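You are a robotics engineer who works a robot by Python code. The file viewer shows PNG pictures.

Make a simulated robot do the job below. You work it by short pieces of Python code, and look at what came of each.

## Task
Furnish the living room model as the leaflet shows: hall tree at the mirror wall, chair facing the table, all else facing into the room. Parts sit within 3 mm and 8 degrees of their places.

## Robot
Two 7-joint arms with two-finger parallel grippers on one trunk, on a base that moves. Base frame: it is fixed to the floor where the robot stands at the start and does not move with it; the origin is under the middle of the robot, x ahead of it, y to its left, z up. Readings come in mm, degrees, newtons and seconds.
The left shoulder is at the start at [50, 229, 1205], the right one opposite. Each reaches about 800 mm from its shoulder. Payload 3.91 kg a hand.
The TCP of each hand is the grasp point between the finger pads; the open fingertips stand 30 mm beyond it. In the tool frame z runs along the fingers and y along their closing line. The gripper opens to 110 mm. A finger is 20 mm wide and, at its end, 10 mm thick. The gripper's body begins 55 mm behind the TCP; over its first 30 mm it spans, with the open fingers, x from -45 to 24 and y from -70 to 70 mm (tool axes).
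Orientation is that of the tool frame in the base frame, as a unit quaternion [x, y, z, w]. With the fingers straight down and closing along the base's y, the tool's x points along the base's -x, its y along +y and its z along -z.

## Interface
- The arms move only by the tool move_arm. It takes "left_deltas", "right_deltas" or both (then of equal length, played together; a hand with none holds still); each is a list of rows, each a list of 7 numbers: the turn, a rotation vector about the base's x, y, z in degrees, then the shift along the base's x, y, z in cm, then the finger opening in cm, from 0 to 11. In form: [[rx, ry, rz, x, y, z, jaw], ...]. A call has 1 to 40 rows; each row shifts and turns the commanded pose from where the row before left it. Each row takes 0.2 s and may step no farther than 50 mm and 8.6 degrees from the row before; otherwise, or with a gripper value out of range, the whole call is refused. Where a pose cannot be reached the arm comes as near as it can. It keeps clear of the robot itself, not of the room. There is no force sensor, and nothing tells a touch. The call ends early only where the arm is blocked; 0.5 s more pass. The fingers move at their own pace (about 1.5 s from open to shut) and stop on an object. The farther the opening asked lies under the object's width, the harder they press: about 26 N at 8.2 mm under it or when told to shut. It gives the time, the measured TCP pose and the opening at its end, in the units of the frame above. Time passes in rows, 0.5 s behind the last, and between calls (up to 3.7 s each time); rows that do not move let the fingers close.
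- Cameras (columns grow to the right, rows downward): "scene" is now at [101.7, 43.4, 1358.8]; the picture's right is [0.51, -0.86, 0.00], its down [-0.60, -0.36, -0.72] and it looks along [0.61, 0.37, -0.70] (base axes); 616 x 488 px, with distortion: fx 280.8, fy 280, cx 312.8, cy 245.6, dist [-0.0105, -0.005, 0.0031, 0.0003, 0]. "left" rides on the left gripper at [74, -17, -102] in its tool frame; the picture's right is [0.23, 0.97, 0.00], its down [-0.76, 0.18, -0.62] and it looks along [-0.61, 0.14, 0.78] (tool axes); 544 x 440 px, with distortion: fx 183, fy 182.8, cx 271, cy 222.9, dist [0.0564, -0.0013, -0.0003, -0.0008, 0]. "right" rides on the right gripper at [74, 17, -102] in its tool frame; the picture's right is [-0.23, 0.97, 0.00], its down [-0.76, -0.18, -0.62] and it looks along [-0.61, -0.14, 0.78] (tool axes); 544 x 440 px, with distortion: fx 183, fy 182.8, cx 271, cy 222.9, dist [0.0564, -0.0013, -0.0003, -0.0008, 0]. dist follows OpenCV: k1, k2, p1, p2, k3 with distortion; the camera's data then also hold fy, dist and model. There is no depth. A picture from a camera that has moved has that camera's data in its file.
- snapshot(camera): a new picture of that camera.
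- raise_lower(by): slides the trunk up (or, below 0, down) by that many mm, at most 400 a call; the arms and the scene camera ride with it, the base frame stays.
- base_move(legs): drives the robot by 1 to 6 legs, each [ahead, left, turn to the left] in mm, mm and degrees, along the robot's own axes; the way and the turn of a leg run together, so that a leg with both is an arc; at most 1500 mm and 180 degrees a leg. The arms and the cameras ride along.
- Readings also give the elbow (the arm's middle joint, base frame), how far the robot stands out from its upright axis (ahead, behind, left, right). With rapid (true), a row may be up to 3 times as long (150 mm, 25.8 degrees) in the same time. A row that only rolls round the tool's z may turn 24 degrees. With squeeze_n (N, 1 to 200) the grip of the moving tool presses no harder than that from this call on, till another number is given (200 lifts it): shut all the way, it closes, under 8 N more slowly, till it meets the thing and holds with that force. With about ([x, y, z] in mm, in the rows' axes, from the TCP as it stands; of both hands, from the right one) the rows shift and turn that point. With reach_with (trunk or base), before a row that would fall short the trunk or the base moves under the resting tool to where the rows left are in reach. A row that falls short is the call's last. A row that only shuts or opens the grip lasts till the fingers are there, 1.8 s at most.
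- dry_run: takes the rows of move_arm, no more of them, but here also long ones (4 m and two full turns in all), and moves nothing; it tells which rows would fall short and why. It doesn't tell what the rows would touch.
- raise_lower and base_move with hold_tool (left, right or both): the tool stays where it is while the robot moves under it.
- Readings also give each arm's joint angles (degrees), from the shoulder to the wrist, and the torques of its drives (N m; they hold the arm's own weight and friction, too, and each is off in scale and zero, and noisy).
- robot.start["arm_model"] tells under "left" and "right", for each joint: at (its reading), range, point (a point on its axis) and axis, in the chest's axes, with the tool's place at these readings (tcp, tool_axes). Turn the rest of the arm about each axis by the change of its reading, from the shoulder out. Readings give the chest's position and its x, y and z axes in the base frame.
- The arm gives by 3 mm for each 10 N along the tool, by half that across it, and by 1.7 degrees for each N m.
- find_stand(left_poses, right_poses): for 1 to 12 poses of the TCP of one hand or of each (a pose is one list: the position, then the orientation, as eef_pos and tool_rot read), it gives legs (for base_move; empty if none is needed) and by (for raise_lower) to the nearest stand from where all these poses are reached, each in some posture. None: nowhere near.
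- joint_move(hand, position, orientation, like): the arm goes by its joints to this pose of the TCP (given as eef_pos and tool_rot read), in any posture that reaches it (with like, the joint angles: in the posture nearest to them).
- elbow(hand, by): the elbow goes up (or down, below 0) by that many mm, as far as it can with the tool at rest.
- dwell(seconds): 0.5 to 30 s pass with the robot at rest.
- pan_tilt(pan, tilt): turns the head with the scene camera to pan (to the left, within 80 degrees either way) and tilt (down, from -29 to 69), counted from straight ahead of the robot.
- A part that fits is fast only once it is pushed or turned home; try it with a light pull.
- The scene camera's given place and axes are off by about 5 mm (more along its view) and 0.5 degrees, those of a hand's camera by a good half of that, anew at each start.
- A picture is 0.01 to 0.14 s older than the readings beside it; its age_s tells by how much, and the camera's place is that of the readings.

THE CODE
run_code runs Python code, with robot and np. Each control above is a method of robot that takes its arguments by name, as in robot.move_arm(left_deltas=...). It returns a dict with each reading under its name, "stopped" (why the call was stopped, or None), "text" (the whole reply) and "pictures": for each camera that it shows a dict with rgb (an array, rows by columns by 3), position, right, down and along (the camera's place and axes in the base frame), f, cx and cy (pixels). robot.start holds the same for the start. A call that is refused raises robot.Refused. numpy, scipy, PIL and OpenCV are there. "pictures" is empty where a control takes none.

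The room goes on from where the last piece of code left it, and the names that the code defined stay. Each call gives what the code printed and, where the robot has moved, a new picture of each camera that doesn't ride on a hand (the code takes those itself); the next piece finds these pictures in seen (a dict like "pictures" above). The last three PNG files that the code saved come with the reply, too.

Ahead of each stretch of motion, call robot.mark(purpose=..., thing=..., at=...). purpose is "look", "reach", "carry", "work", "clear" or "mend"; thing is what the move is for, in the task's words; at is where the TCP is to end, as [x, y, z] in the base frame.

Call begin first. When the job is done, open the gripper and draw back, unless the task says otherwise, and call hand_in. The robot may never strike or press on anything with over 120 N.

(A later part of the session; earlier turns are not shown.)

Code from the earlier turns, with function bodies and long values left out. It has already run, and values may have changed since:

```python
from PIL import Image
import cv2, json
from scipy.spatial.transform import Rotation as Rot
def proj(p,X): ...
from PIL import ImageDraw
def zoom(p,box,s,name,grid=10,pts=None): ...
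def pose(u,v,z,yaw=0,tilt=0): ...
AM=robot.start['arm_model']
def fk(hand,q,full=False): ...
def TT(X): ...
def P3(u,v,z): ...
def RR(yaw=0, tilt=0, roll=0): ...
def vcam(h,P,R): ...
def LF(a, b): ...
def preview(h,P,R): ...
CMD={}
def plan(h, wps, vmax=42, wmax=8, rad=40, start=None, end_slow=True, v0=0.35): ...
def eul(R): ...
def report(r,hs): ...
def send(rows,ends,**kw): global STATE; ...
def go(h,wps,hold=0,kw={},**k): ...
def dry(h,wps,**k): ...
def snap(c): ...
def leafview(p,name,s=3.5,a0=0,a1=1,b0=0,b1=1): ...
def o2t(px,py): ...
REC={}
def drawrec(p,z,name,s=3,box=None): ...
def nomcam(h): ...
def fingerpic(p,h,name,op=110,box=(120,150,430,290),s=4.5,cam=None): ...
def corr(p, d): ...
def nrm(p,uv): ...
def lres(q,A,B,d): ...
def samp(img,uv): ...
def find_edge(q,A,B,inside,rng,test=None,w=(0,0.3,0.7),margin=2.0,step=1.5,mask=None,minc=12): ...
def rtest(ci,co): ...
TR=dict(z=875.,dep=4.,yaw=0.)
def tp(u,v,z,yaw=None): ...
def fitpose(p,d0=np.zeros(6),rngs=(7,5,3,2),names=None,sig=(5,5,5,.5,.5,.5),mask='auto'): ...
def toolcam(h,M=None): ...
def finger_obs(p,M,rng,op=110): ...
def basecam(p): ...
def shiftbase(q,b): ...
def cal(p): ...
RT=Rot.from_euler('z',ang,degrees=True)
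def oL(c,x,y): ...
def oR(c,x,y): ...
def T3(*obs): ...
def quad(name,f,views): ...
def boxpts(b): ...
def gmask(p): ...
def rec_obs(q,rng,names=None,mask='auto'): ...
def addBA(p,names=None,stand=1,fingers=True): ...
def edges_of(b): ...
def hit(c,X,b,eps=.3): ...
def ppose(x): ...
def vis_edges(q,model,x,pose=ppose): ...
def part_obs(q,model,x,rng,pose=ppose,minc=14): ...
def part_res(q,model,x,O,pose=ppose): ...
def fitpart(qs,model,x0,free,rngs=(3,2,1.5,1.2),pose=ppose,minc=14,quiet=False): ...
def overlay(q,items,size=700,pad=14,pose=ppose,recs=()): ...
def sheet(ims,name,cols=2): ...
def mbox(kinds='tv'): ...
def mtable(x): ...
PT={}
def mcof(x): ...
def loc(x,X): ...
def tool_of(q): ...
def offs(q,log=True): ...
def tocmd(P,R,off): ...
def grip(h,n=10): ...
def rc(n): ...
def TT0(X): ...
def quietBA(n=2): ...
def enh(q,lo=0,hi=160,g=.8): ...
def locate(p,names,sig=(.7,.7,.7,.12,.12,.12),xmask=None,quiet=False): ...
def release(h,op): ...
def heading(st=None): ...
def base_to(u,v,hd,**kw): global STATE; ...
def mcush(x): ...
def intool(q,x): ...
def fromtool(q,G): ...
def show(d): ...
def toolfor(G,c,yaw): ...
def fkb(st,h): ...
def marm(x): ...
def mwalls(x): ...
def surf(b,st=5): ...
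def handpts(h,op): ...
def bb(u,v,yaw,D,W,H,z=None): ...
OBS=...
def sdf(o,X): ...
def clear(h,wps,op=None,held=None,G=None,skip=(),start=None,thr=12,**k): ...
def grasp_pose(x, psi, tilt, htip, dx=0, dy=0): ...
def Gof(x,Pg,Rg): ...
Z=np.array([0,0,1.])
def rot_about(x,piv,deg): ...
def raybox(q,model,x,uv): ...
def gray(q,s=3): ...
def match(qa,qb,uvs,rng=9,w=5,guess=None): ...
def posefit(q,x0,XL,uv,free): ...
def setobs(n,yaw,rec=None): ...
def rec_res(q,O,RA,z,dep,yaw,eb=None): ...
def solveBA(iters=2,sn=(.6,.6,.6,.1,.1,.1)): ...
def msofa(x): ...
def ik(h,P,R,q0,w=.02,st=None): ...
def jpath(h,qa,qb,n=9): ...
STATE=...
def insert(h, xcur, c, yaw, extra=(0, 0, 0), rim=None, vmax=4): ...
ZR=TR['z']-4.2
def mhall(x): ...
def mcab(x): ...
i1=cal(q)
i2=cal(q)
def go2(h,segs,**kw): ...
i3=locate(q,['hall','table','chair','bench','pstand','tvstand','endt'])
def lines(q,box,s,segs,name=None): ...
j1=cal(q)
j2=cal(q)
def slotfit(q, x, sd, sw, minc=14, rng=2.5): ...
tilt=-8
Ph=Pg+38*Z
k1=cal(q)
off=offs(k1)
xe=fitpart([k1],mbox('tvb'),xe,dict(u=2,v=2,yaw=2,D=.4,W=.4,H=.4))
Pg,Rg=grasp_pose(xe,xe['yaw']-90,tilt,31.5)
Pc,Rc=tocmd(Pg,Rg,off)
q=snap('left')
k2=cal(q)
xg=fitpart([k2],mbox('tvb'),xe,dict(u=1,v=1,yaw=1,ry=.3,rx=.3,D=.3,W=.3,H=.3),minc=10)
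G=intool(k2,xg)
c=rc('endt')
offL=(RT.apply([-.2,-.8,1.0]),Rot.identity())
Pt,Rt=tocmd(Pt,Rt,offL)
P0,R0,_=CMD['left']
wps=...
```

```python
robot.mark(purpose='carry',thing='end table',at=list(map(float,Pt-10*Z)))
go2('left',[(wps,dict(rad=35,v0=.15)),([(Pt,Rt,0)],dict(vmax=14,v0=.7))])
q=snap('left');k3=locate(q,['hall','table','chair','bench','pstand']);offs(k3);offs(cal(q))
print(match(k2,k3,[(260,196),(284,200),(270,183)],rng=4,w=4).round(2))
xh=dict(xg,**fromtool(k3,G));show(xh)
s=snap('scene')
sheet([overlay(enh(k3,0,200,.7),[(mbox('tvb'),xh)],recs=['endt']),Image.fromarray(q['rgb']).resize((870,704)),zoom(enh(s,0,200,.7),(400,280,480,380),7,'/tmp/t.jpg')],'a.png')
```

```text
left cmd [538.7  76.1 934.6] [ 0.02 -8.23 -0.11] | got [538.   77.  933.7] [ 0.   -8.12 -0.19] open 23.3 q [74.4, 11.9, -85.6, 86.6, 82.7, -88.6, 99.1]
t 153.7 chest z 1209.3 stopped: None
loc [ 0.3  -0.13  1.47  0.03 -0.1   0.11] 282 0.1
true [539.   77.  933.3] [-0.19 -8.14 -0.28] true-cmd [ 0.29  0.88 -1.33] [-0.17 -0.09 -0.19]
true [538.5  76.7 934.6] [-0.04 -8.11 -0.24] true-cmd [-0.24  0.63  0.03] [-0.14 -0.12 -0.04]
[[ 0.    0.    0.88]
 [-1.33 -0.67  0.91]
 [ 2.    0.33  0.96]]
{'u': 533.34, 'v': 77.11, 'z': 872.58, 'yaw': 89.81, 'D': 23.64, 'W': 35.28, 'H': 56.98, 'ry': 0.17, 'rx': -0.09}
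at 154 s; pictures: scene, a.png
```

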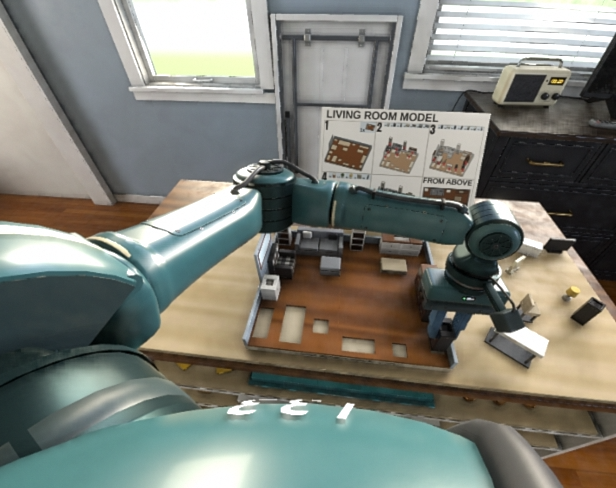

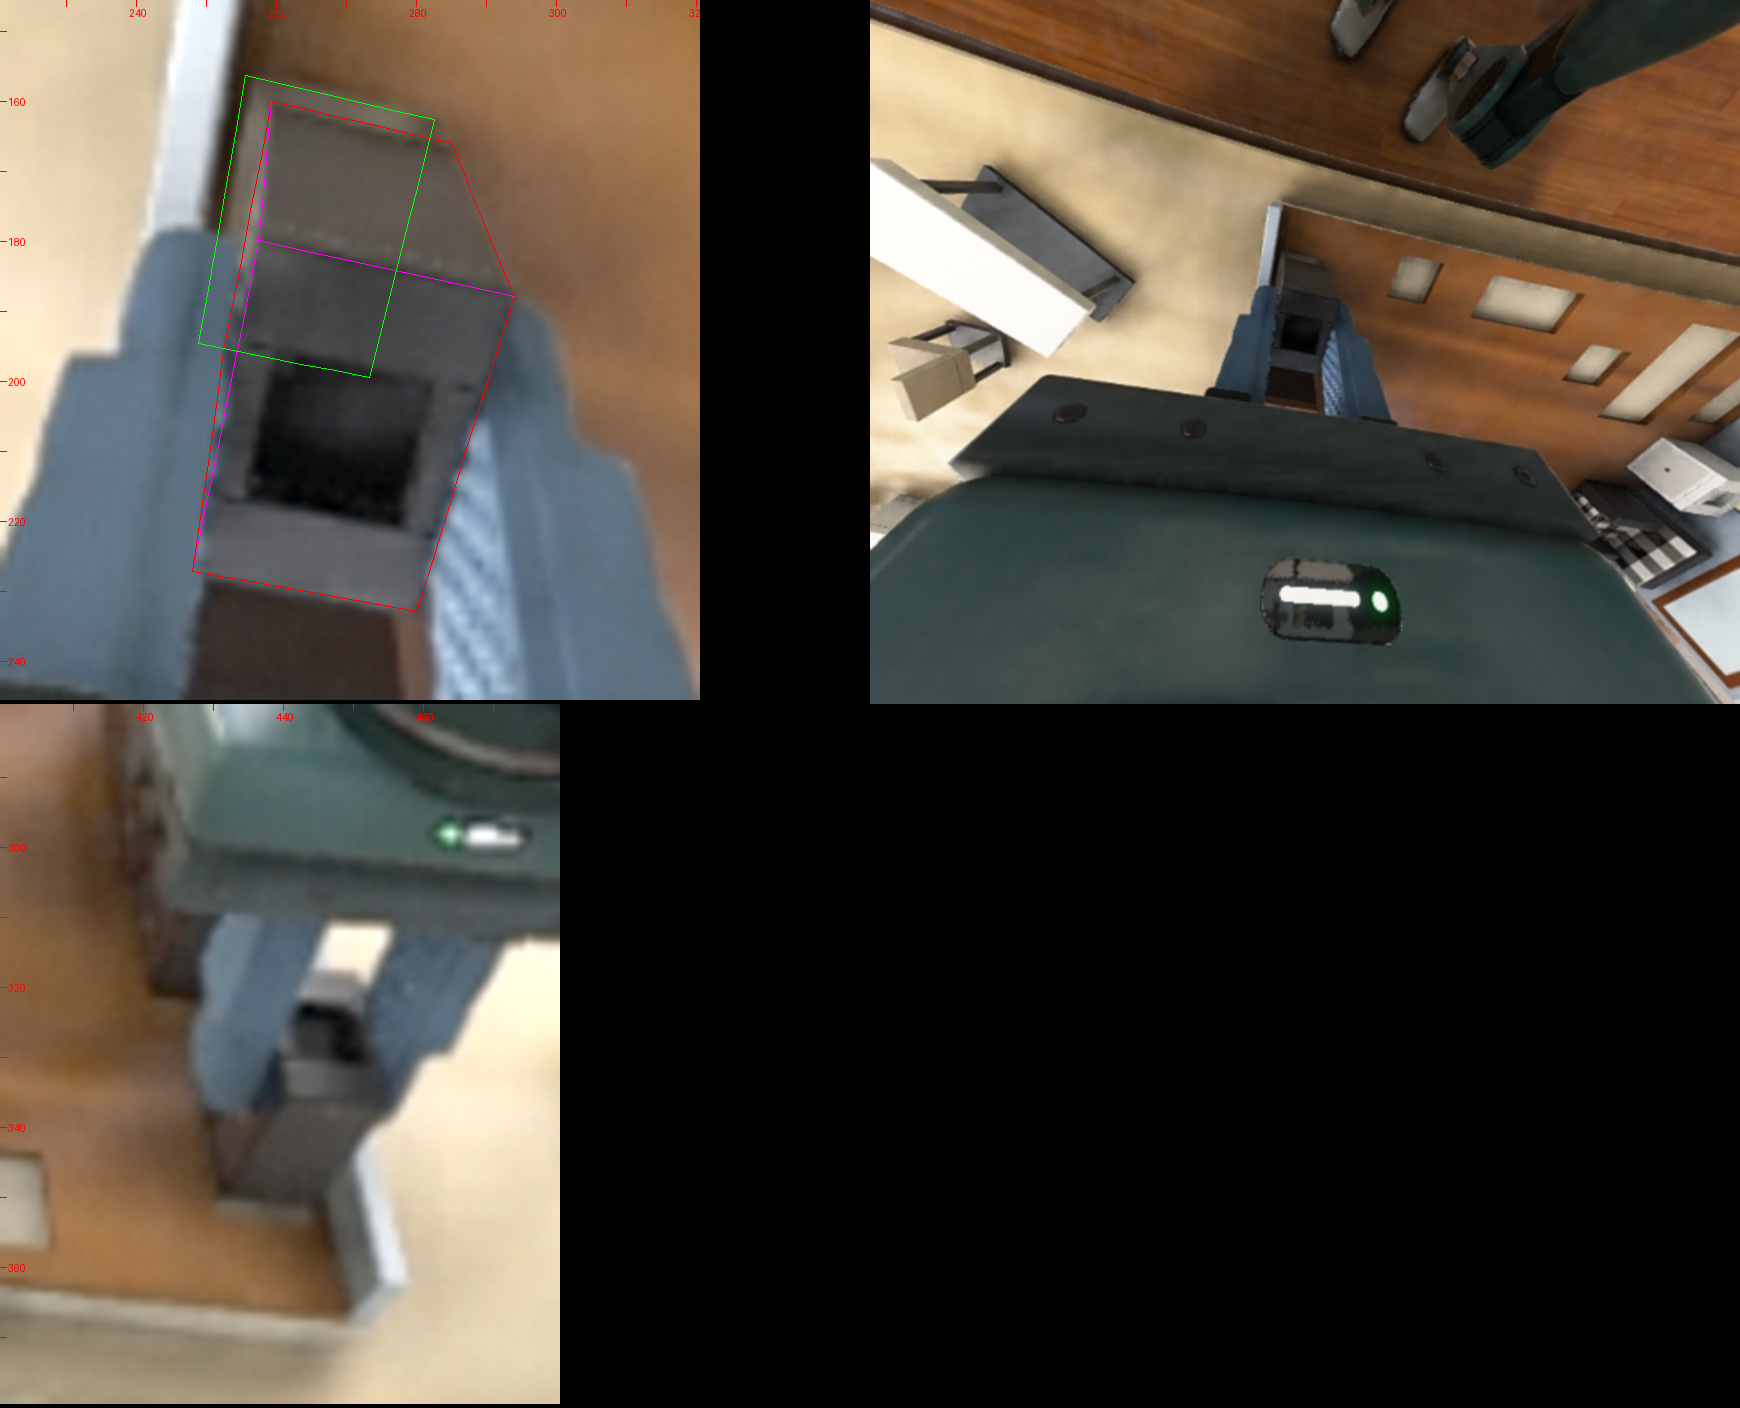

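```python
xh['z']=873.2
insert('left',xh,[c[0],c[1],ZR],90,extra=(0,-.1,-.5),rim=7.5,vmax=4)
q=snap('left');k4=locate(q,['hall','table','chair','bench','pstand']);offs(k4);offs(cal(q))
print(match(k3,k4,[(260,196),(284,200),(258,217),(279,221),(270,183)],rng=4,w=4).round(2))
xh2=dict(xg,**fromtool(k4,G));show(xh2)
sheet([overlay(enh(k4,0,200,.7),[(mbox('tvb'),xh2)],recs=['endt']),zoom(enh(k4,0,130,.7),(225,135,325,235),7,'/tmp/t.jpg')],'a.png')
```

```text
move [-0.58 -3.11 -9.48] yaw 0.19
left cmd [538.1  73.  925.1] [ 0.21 -8.23 -0.11] | got [538.   73.8 924.9] [ 0.01 -8.11 -0.08] open 23.3 q [73.5, 11.1, -86.2, 85.3, 82.0, -87.9, 98.7]
t 155.3 chest z 1209.3 stopped: None
loc [ 0.99  0.05  2.21  0.03 -0.09  0.1 ] 274 0.12
true [538.4  74.4 923.3] [-0.16 -8.23 -0.13] true-cmd [ 0.22  1.43 -1.84] [-0.03 -0.   -0.36]
true [537.5  73.3 925.2] [-0.03 -8.2  -0.1 ] true-cmd [-0.65  0.33  0.04] [ 0.01 -0.03 -0.23]
[[ 0.    0.    0.98]
 [ 0.    0.    0.98]
 [-0.33  0.    0.99]
 [ 0.    0.    1.  ]
 [ 0.    0.    0.99]]
{'u': 532.6, 'v': 74.72, 'z': 862.6, 'yaw': 89.83, 'D': 23.64, 'W': 35.28, 'H': 56.98, 'ry': 0.03, 'rx': -0.0}
at 155 s; pictures: scene, a.png
```

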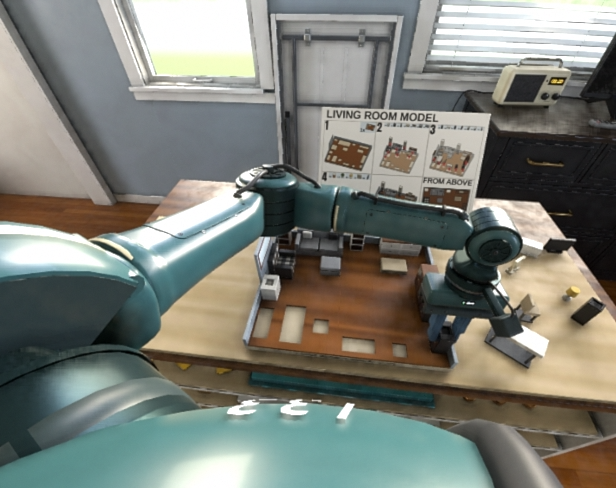

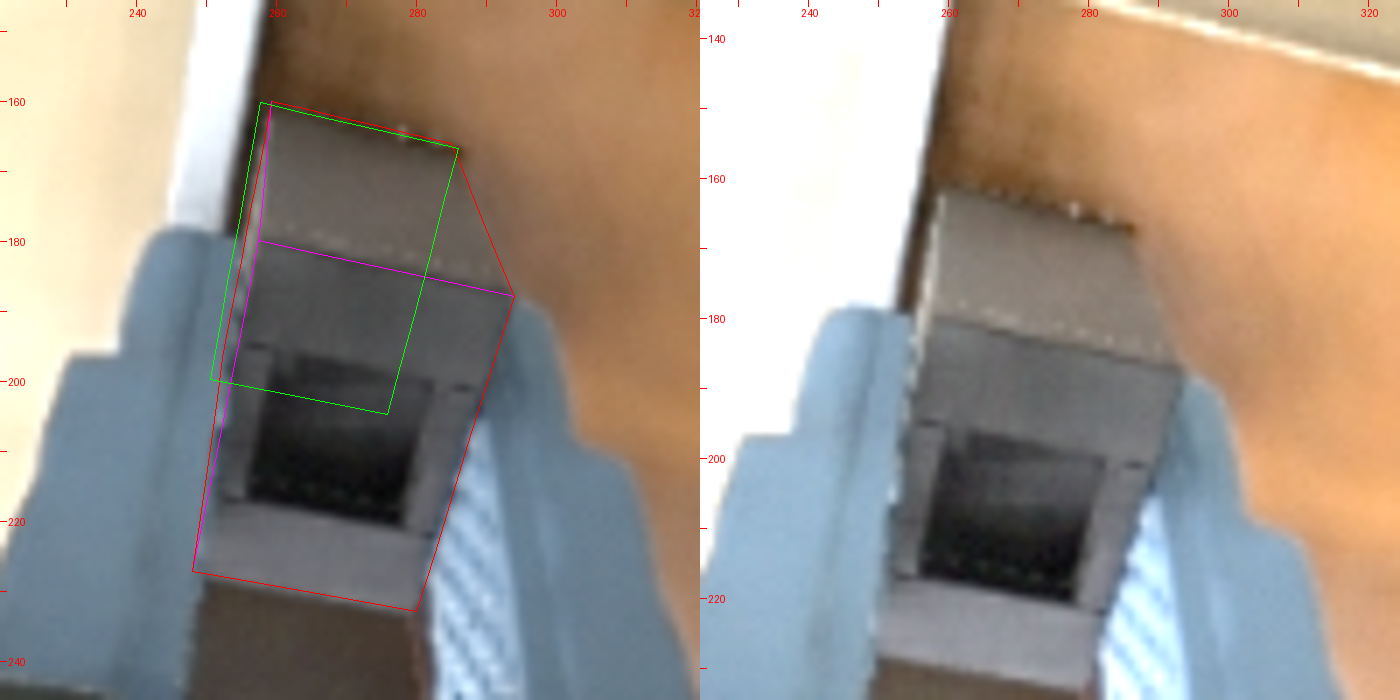

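```python
setobs('endt',90)
xa=fitpart([i1,i2],mhall,PT['hall'],dict(u=1.5,v=1.5,yaw=1.5,D=.5,W=.5,H=1,Hb=1,tp=1,tc=1,hc=1))
P,R=ppose(xa)
# front elevation of the panel
def elev(q,x,xf,y0,y1,z0,z1,s):
    P,R=ppose(x);Y,Zz=np.meshgrid(np.arange(y0,y1,1/s),np.arange(z1,z0,-1/s))
    uv=proj(q,P+R.apply(np.c_[np.full(Y.size,xf),Y.ravel(),Zz.ravel()])).astype(np.float32)
    im=Image.fromarray(cv2.remap(q['rgb'],uv[:,0].reshape(Y.shape),uv[:,1].reshape(Y.shape),cv2.INTER_CUBIC));d=ImageDraw.Draw(im)
    for z in range(int(np.ceil(z0/10)*10),int(z1),10): d.line([0,(z1-z)*s,8,(z1-z)*s],fill=(255,0,0));d.text((10,(z1-z)*s-5),str(z),fill=(255,0,0))
    for y in range(int(np.ceil(y0/10)*10),int(y1),10): d.line([(y-y0)*s,0,(y-y0)*s,8],fill=(255,0,0));d.text(((y-y0)*s-5,10),str(y),fill=(255,0,0))
    return im
sheet([overlay(i1,[(mhall,xa)],size=900),elev(i1,xa,-xa['D']/2+xa['tp'],-45,45,-5,140,6)],'a.png')
```

```text
{'u': (615.0, 0.1), 'v': (720.1, 0.1), 'yaw': (-99.0, 0.1), 'D': (28.0, 0.1), 'W': (64.7, 0.2), 'H': (125.0, 0.2), 'Hb': (29.9, 0.2), 'tp': (7.6, 0.2), 'tc': (11.7, 0.1), 'hc': (2.1, 0.2)} [(255, 0.16), (158, 0.16)]
at 155 s; pictures: a.png
```

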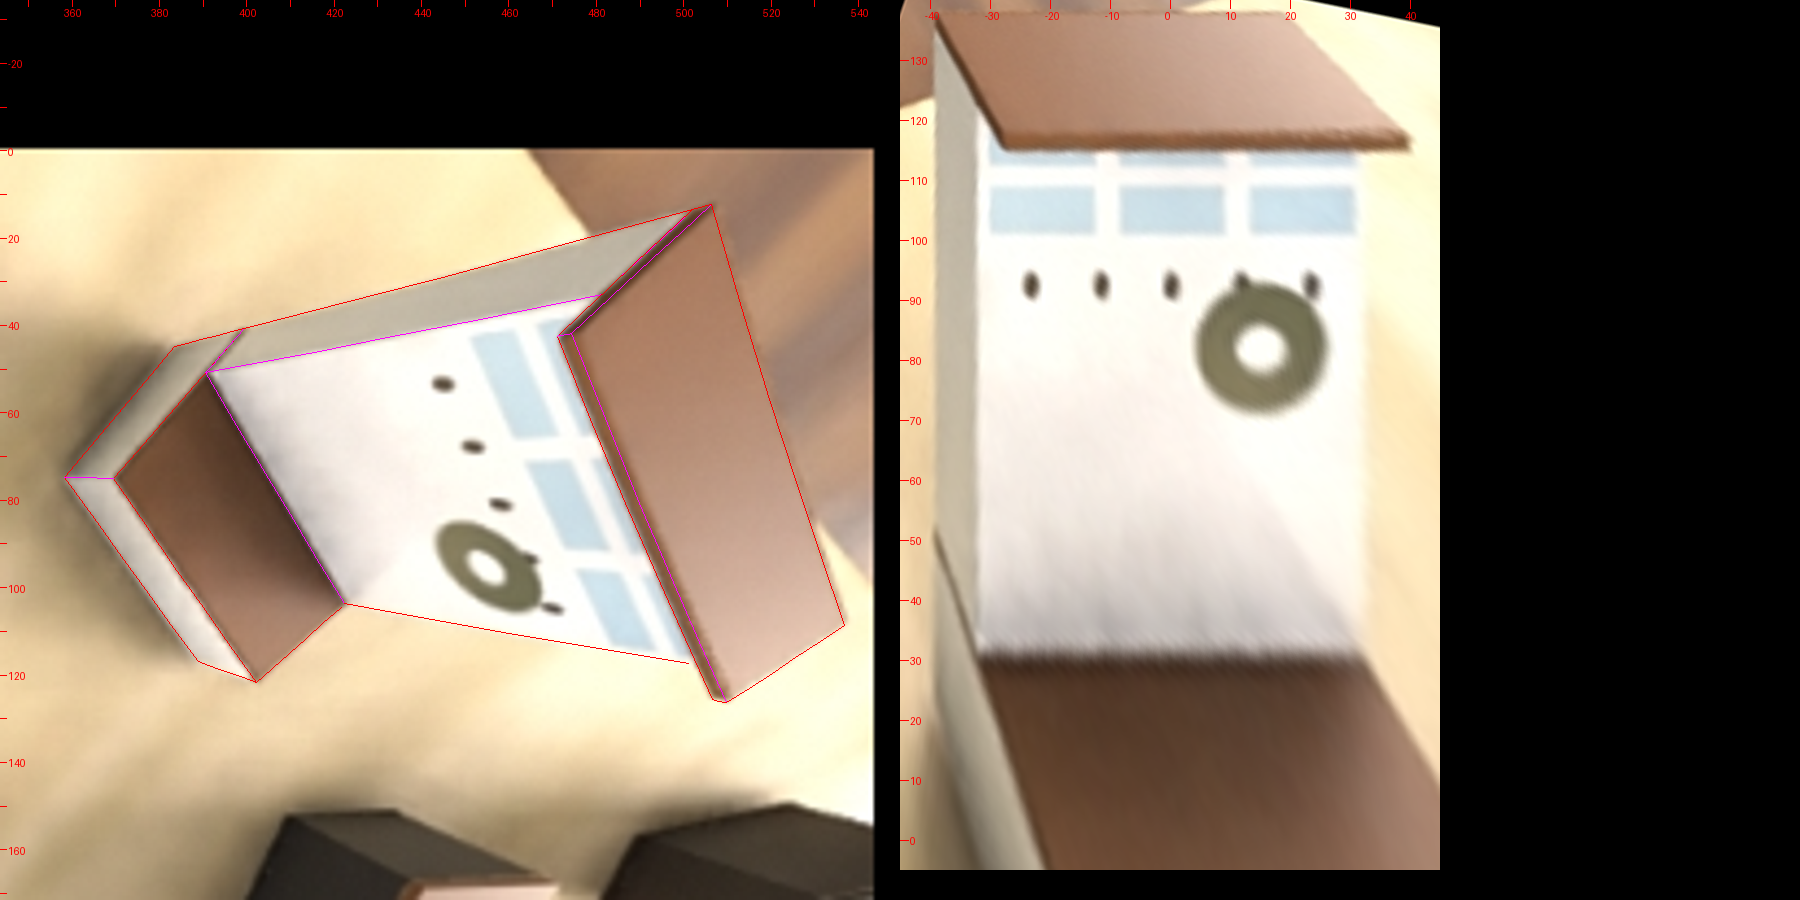

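```python
PT['hall']=xa;OBS['hall'].update({k:xa[k] for k in 'u v yaw D W H'.split()})
print(AM['left']['range'])
c=rc('hall');q0=np.array(STATE['left_joint angles'])
xp=dict(xa,u=c[0],v=c[1],z=ZR,yaw=-90)
for psi in (90,0,-90):
  for tilt in (0,):
    Pg,Rg=grasp_pose(xa,xa['yaw']+90+psi,tilt,80,dx=-9);Pp,Rp=grasp_pose(xp,psi,tilt,80,dx=-9)
    for nm,(P,R) in dict(pick=(Pg,Rg),place=(Pp,Rp)).items():
        qq,e=ik('left',P,R,np.array([73,70,-80,110,85,-85,psi+50.]));print(psi,nm,TT(P),qq.round(),round(e,1))
P0,R0,_=CMD['left']
Pg,Rg=grasp_pose(xa,xa['yaw']+180,0,80,dx=-9);Pp,Rp=grasp_pose(xp,90,0,80,dx=-9)
r=dry('left',[(P0+70*Z,R0,40),(P3(560,400,1050),RR(40),80),(Pg+55*Z,Rg,80),(Pg,Rg,80),(Pg+60*Z,Rg,80),(Pp+45*Z,Rp,80),(Pp,Rp,80)])
```

```text
[[-66.0, 170.0], [-23.0, 147.0], [-147.0, 147.0], [2.0, 144.0], [-164.0, 164.0], [-115.0, 115.0], [-172.0, 172.0]]
90 pick [616.4 729.  960.2] [ 75. 115. -92. 102.  93. -73.  93.] 0.0
90 place [540.4 410.  974.2] [  13.   62.  -15.  140.   71. -111.  169.] 0.0
0 pick [616.4 729.  960.2] [ 74. 115. -92. 102.  93. -73.   3.] 0.0
0 place [540.4 410.  974.2] [ 71.  80. -81. 140.  80. -86.  85.] 0.0
-90 pick [616.4 729.  960.2] [ 75. 115. -92. 102.  93. -73. -87.] 0.0
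-90 place [540.4 410.  974.2] [ 71.  80. -81. 140.  80. -86.  -5.] 0.0
30 left hand would fall short: row 28 (row 28: joint 7 at its end (1 is at the shoulder); short by 10.0 mm and 0.0 degrees; another posture of the arm reaches the last pose; with reach_with the robot looks for a place from which the rows are in reach)
at 155 s; pictures: scene
```

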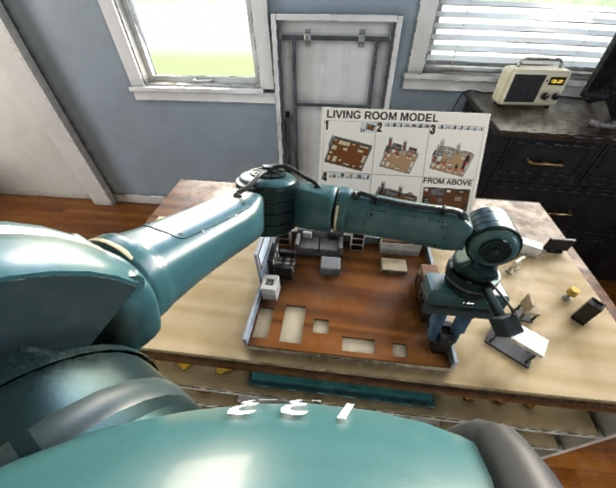

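```python
tilt=-6
dxh=-xa['D']/2+xa['tc']/2
Pg,Rg=grasp_pose(xa,xa['yaw']+90,tilt,xa['H']-37,dx=dxh);Ph=Pg+48*Z;print(TT(Pg),eul(Rg))
wps=[(P0+62*Z,R0,36),(P3(555,190,1030),R0,40),(P3(585,420,1055),RR(-4,tilt),40),(P3(612,680,1050),Rg,40),(Ph,Rg,40)]
clear('left',wps,start=[P0,R0,36],thr=30,rad=24,v0=.3)
r=dry('left',wps+[(Pg,Rg,30)],rad=24)
assert 'every row' in r['text']
robot.mark(purpose='clear',thing='end table',at=list(map(float,P0+62*Z)))
release('left',36)
robot.mark(purpose='reach',thing='hall tree',at=list(map(float,Pg)))
go('left',wps,rad=24,v0=.3)
q=snap('left');l1=cal(q);off=offs(l1)
xa1=fitpart([l1],mhall,xa,dict(u=2,v=2,yaw=2,D=.3,W=.3,H=.5,tc=.3))
sheet([overlay(l1,[(mhall,xa1)]),Image.fromarray(q['rgb']).resize((870,704))],'a.png')
```

```text
[619.4 727.6 968. ] [-9.02 -6.    0.  ]
20 rows; near: {('finger', 'floor'): (29.7, 1), ('finger', 'wallR'): (9.3, 1), ('finger', 'tvstand'): (28.2, 1), ('finger', 'endt'): (5.1, 2), ('finger', 'hall'): (10.0, 20)}
21 every row is in reach
left cmd [538.1  73.  925.1] [ 0.21 -8.23 -0.11] | got [536.1  72.9 925.8] [ 0.01 -8.22 -0.06] open 35.9 q [73.5, 11.0, -86.2, 85.1, 82.0, -88.0, 98.6]
t 156.2 chest z 1209.3 stopped: None
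left cmd [ 619.4  727.6 1016. ] [-9.02 -6.    0.  ] | got [ 617.8  728.4 1017.2] [-8.87 -5.86 -0.02] open 39.7 q [75.1, 113.1, -81.8, 100.2, 95.1, -89.3, 3.5]
t 160.7 chest z 1208.8 stopped: None
true [ 617.7  727.5 1017.4] [-8.86 -5.87  0.01] true-cmd [-1.68 -0.17  1.37] [-0.01 -0.13  0.16]
{'u': (612.9, 0.1), 'v': (718.6, 0.1), 'yaw': (-99.1, 0.2), 'D': (28.0, 0.2), 'W': (64.6, 0.2), 'H': (125.0, 0.4), 'tc': (12.0, 0.2)} [(130, 0.11)]
at 161 s; pictures: scene, a.png
```

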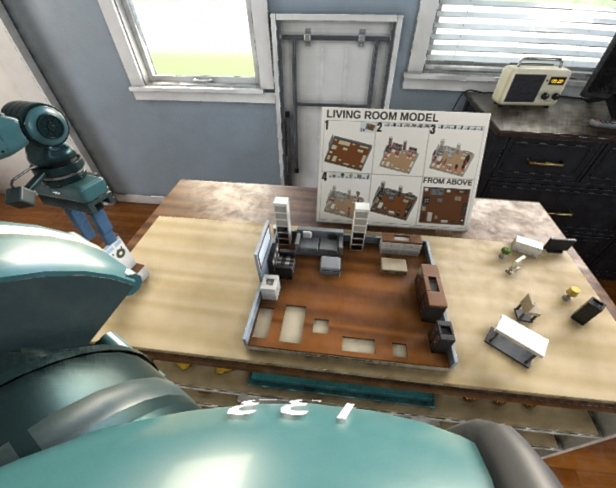

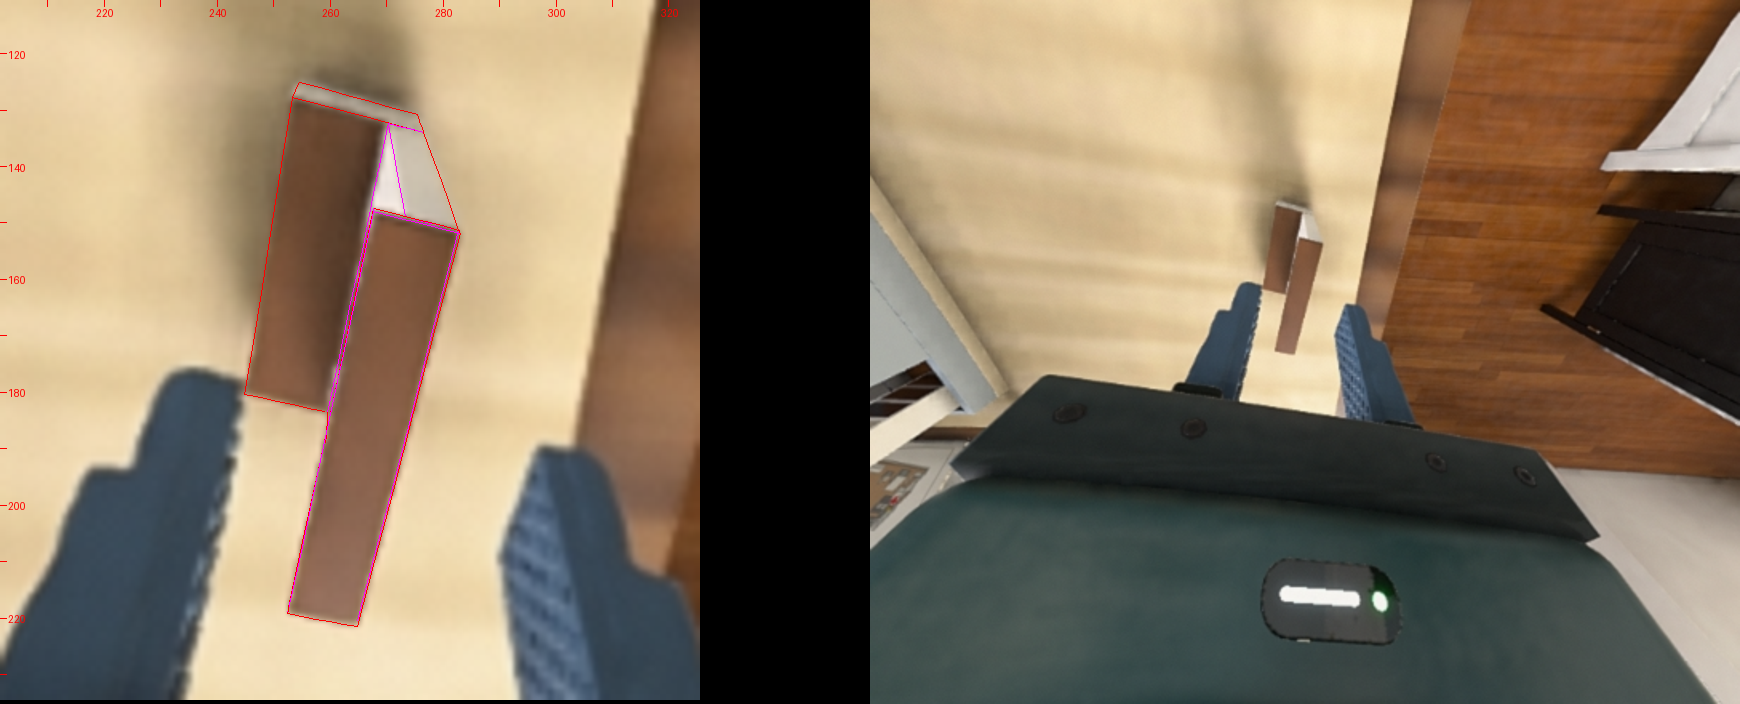

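```python
dxh=-xa1['D']/2+xa1['tc']/2
Pg,Rg=grasp_pose(xa1,xa1['yaw']+90,tilt,xa1['H']-37,dx=dxh)
Pc,Rc=tocmd(Pg,Rg,(off[0]*np.array([.7,.7,1]),off[1]))
robot.mark(purpose='reach',thing='hall tree',at=list(map(float,Pg)))
go('left',[(Pc,Rc,24)],vmax=22)
grip('left',22)
q=snap('left');l2=cal(q);off2=offs(l2)
xg=fitpart([l2],mhall,xa1,dict(u=1.5,v=1.5,yaw=1,ry=.5,rx=.3,D=.2,W=.2,H=.3,tc=.2),minc=10)
G=intool(l2,xg);print(G[0].round(2),intool(l2,xa1)[0].round(2))
sheet([overlay(l2,[(mhall,xg)]),Image.fromarray(q['rgb']).resize((870,704))],'a.png')
```

```text
left cmd [618.4 726.1 966.7] [-9.31 -6.13 -0.01] | got [616.9 726.2 966.7] [-9.33 -5.86 -0.04] open 23.4 q [75.2, 111.4, -90.5, 99.7, 93.4, -80.8, 3.6]
t 162.1 chest z 1208.2 stopped: None
left cmd [618.4 726.1 966.7] [-9.31 -6.13 -0.01] | got [616.6 726.4 966.5] [-9.33 -5.85  0.07] open 11.6 q [75.1, 111.5, -90.6, 99.8, 93.3, -80.7, 3.6]
t 163.1 chest z 1208.2 stopped: None
true [616.7 726.8 967.1] [-9.33 -5.87  0.14] true-cmd [-1.76  0.72  0.42] [ 0.1  -0.29 -0.04]
{'u': (612.6, 0.2), 'v': (719.4, 0.2), 'yaw': (-99.2, 0.3), 'ry': (-0.1, 0.2), 'rx': (-0.1, 0.1), 'D': (28.0, 0.2), 'W': (64.7, 0.2), 'H': (125.0, 0.3), 'tc': (11.9, 0.2)} [(102, 0.12)]
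[ -9.12  -8.26 116.55] [ -9.56  -9.01 116.5 ]
at 163 s; pictures: scene, a.png
```

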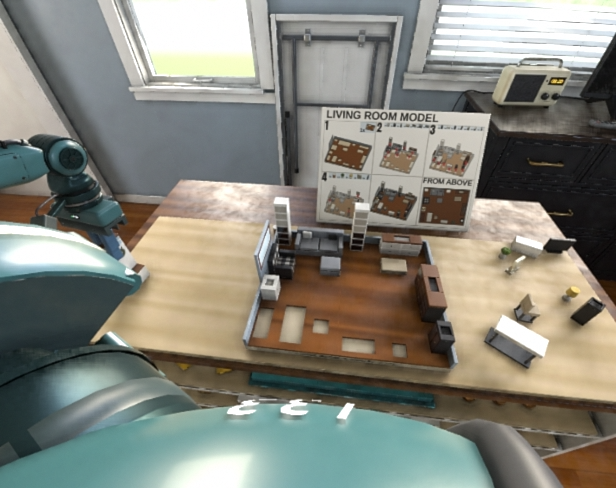

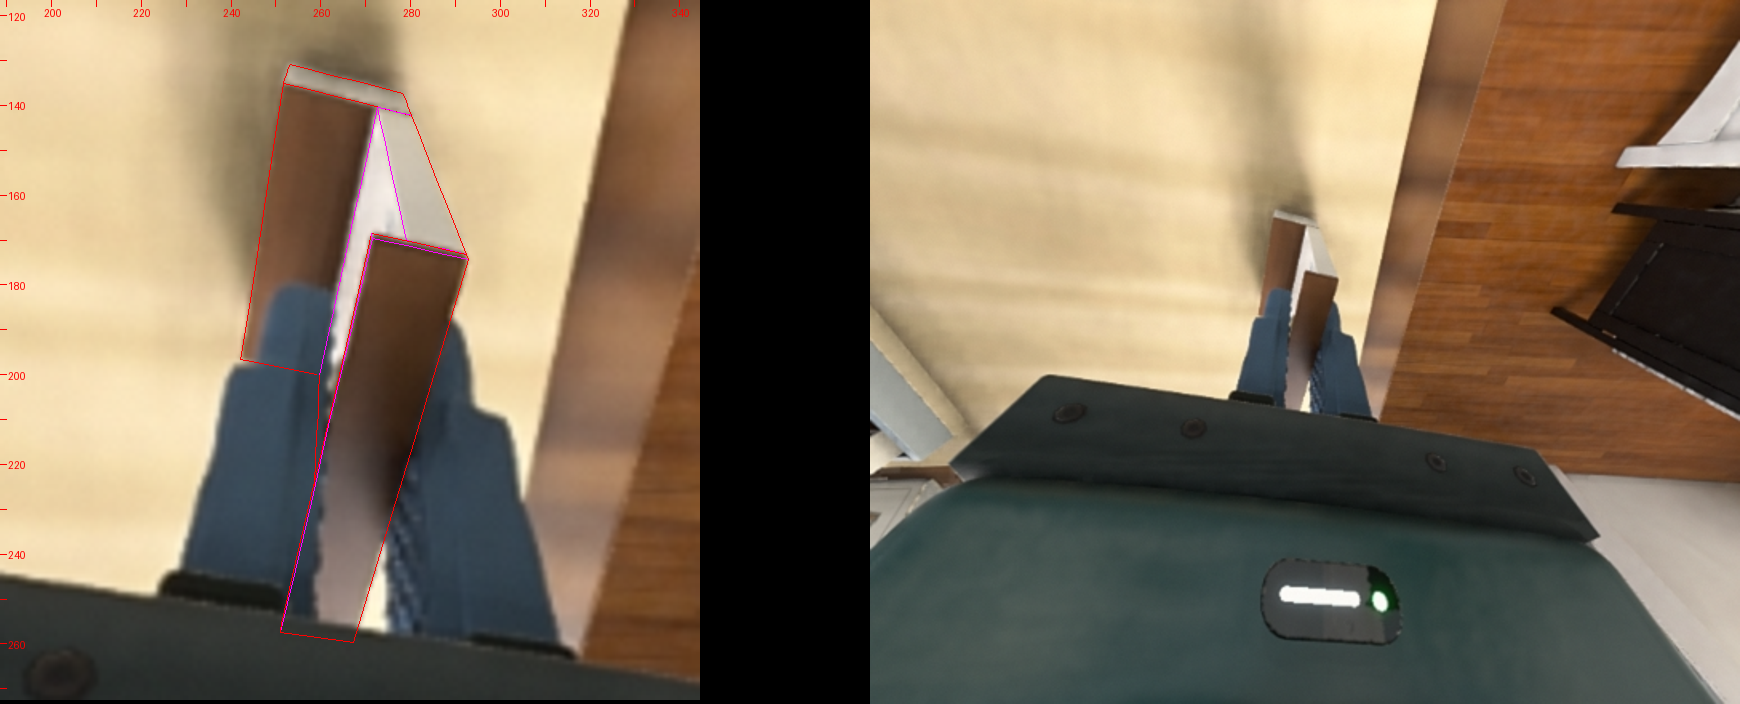

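```python
OBS['hall'].update({k:xg[k] for k in 'u v yaw D W H'.split()})
c=rc('hall');offL=(RT.apply([-.5,-.5,.8]),Rot.identity())
Pt,Rt=toolfor(G,[c[0],c[1]-2,TR['z']+6.5],-90);Pt,Rt=tocmd(Pt,Rt,offL);print(TT(Pt),eul(Rt))
P0,R0,_=CMD['left']
wps=[(P0+45*Z,R0,0),(P3(560,520,Pt[2]+50),Rt,0),(Pt+46*Z+RT.apply([0,-2,0]),Rt,0),(Pt+26*Z+RT.apply([0,-1.5,0]),Rt,0)]
clear('left',wps+[(Pt,Rt,0)],op=12,held='hall',G=G,thr=30,rad=20,v0=.15,vmax=34)
r=dry('left',wps+[(Pt,Rt,0)],rad=20);assert 'every row' in r['text']
robot.mark(purpose='carry',thing='hall tree',at=list(map(float,Pt-10*Z)))
go2('left',[(wps,dict(rad=20,v0=.15,vmax=34)),([(Pt,Rt,0)],dict(vmax=12,v0=.7))])
q=snap('left');l3=locate(q,['table','chair','bench','pstand']);offs(l3);offs(cal(q))
print(match(l2,l3,[(272,170),(292,174),(253,136),(272,141),(278,139)],rng=4,w=3).round(2))
xh=dict(xg,**fromtool(l3,G));show(xh)
sheet([overlay(l3,[(mhall,xh)],recs=['hall']),Image.fromarray(q['rgb']).resize((870,704)),zoom(l3,(235,110,305,180),10,'/tmp/t.jpg')],'a.png')
```

```text
[543.6 407.3 991. ] [-0.16 -5.79  0.25]
15 rows; near: {('held', 'mat'): (1.0, 1), ('held', 'side'): (18.7, 13), ('held', 'wallL'): (3.8, 15), ('held', 'floor'): (5.7, 15)}
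13 every row is in reach
left cmd [543.6 407.3 991. ] [-0.16 -5.79  0.25] | got [542.9 406.9 991.2] [-0.33 -5.63  0.27] open 11.5 q [71.4, 78.8, -76.7, 136.9, 89.6, -90.1, 82.4]
t 167.4 chest z 1207.0 stopped: None
loc [ 0.19  0.41  0.27 -0.04  0.04 -0.  ] 230 0.1
true [543.  406.9 991.5] [-0.34 -5.65  0.25] true-cmd [-0.66 -0.42  0.51] [-0.   -0.14 -0.18]
true [542.5 406.5 991.5] [-0.36 -5.68  0.21] true-cmd [-1.15 -0.81  0.46] [-0.04 -0.11 -0.2 ]
[[ 0.33  0.    0.99]
 [ 0.33  0.    0.99]
 [ 4.    0.67  0.9 ]
 [-0.33 -0.33  0.97]
 [ 4.    0.33  0.75]]
{'u': 540.52, 'v': 399.13, 'z': 874.62, 'yaw': -90.18, 'D': 27.96, 'W': 64.66, 'Hb': 29.87, 'H': 125.0, 'tp': 7.61, 'tc': 11.92, 'hc': 2.06, 'ry': -0.0, 'rx': 0.14}
at 167 s; pictures: scene, a.png
```

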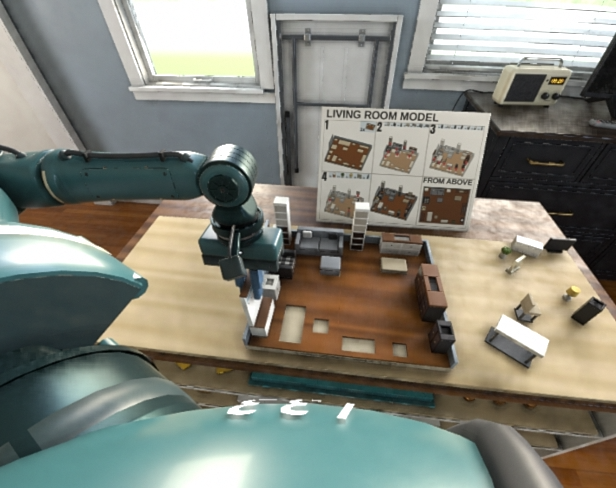

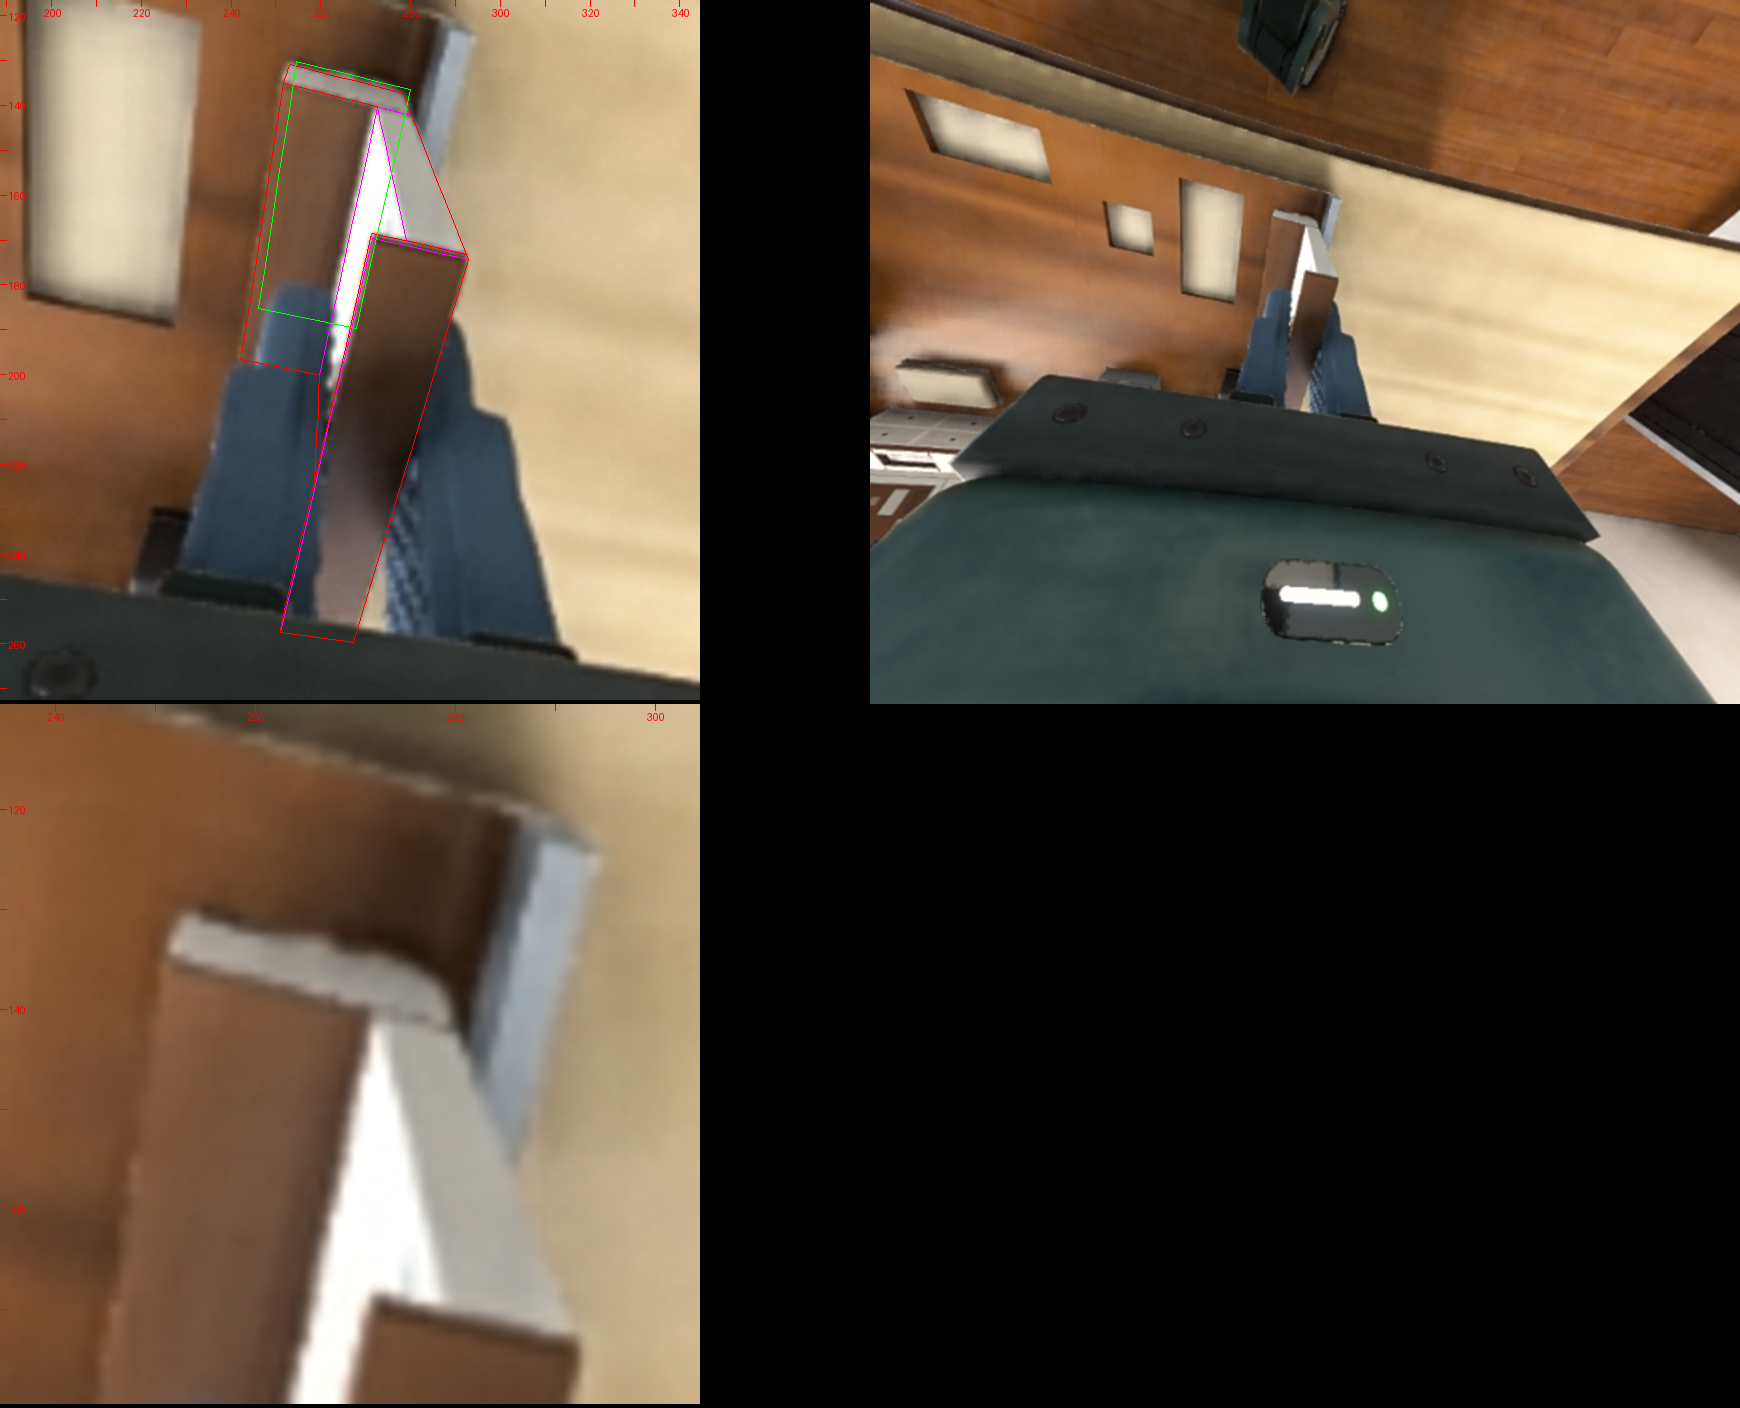

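```python
xh1=fitpart([l3],mhall,xh,dict(u=1,v=1,yaw=.5,ry=.5,rx=.3,D=.2,W=.2,tc=.2),minc=10,rngs=(2,1.5,1.2))
print(rc('hall'),REC['hall'])
sheet([overlay(enh(l3,0,200,.8),[(mbox('tvb'),dict(xh1,H=xh1['Hb']))],recs=['hall'],size=900,pad=4)],'a.png')
```

```text
{'u': (540.2, 0.2), 'v': (398.4, 0.2), 'yaw': (-90.3, 0.3), 'ry': (-0.3, 0.2), 'rx': (0.0, 0.1), 'D': (28.0, 0.2), 'W': (64.7, 0.2), 'tc': (11.8, 0.1)} [(107, 0.16)]
[540.4217748  401.04759402 864.13617642] [507.97882466 573.0732335  386.61785416 415.61114806]
at 167 s; pictures: a.png
```

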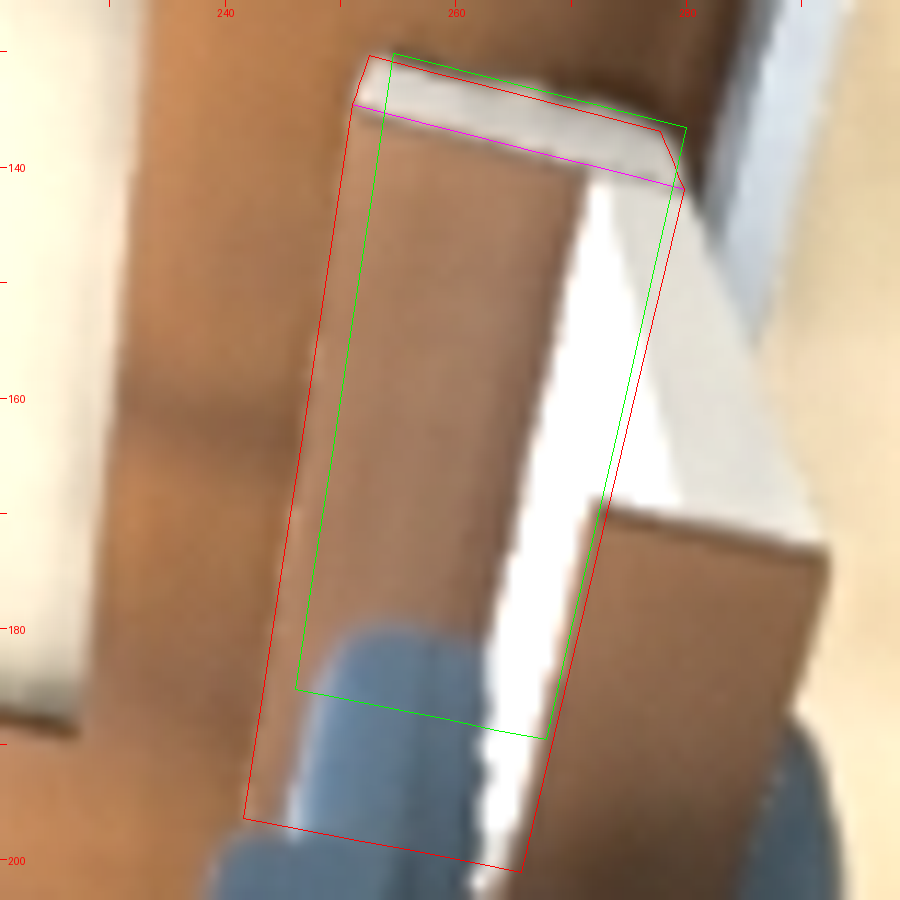

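```python
xi=dict(xh1,u=540.3,v=398.6,yaw=-90.25)
G=intool(l3,dict(xi,ry=-.2))
insert('left',xi,[c[0],c[1],ZR],-90,extra=(0,.15,-.5),rim=7,vmax=3.5)
q=snap('left');l4=locate(q,['table','chair','bench','pstand']);offs(l4);offs(cal(q))
print(match(l3,l4,[(272,170),(292,174),(253,136),(272,141),(278,139)],rng=4,w=3).round(2))
xh2=dict(xi,**fromtool(l4,G));show(xh2)
sheet([overlay(l4,[(mhall,xh2)],recs=['hall']),zoom(l4,(235,110,305,180),10,'/tmp/t.jpg')],'a.png')
```

```text
move [  0.12   2.6  -10.9 ] yaw 0.25
left cmd [543.7 409.9 980.1] [ 0.09 -5.79  0.25] | got [542.8 411.  981.2] [ 0.12 -5.53  0.17] open 11.5 q [69.9, 79.4, -77.5, 136.6, 87.7, -88.5, 82.0]
t 168.8 chest z 1207.1 stopped: None
loc [ 0.08  0.3   1.29 -0.    0.02  0.07] 235 0.11
true [543.7 409.9 980.9] [ 0.1  -5.6   0.17] true-cmd [0.01 0.04 0.77] [-0.08 -0.18  0.02]
true [542.8 409.6 981.8] [ 0.14 -5.59  0.12] true-cmd [-0.89 -0.33  1.69] [-0.13 -0.2   0.06]
[[ 0.    0.    1.  ]
 [ 0.    0.    1.  ]
 [-0.67  0.    0.88]
 [-0.33 -0.33  0.97]
 [-0.33  0.33  0.97]]
{'u': 541.21, 'v': 401.5, 'z': 863.99, 'yaw': -89.8, 'D': 28.02, 'W': 64.69, 'Hb': 29.87, 'H': 125.0, 'tp': 7.61, 'tc': 11.84, 'hc': 2.06, 'ry': -0.28, 'rx': 0.05}
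at 169 s; pictures: scene, a.png
```

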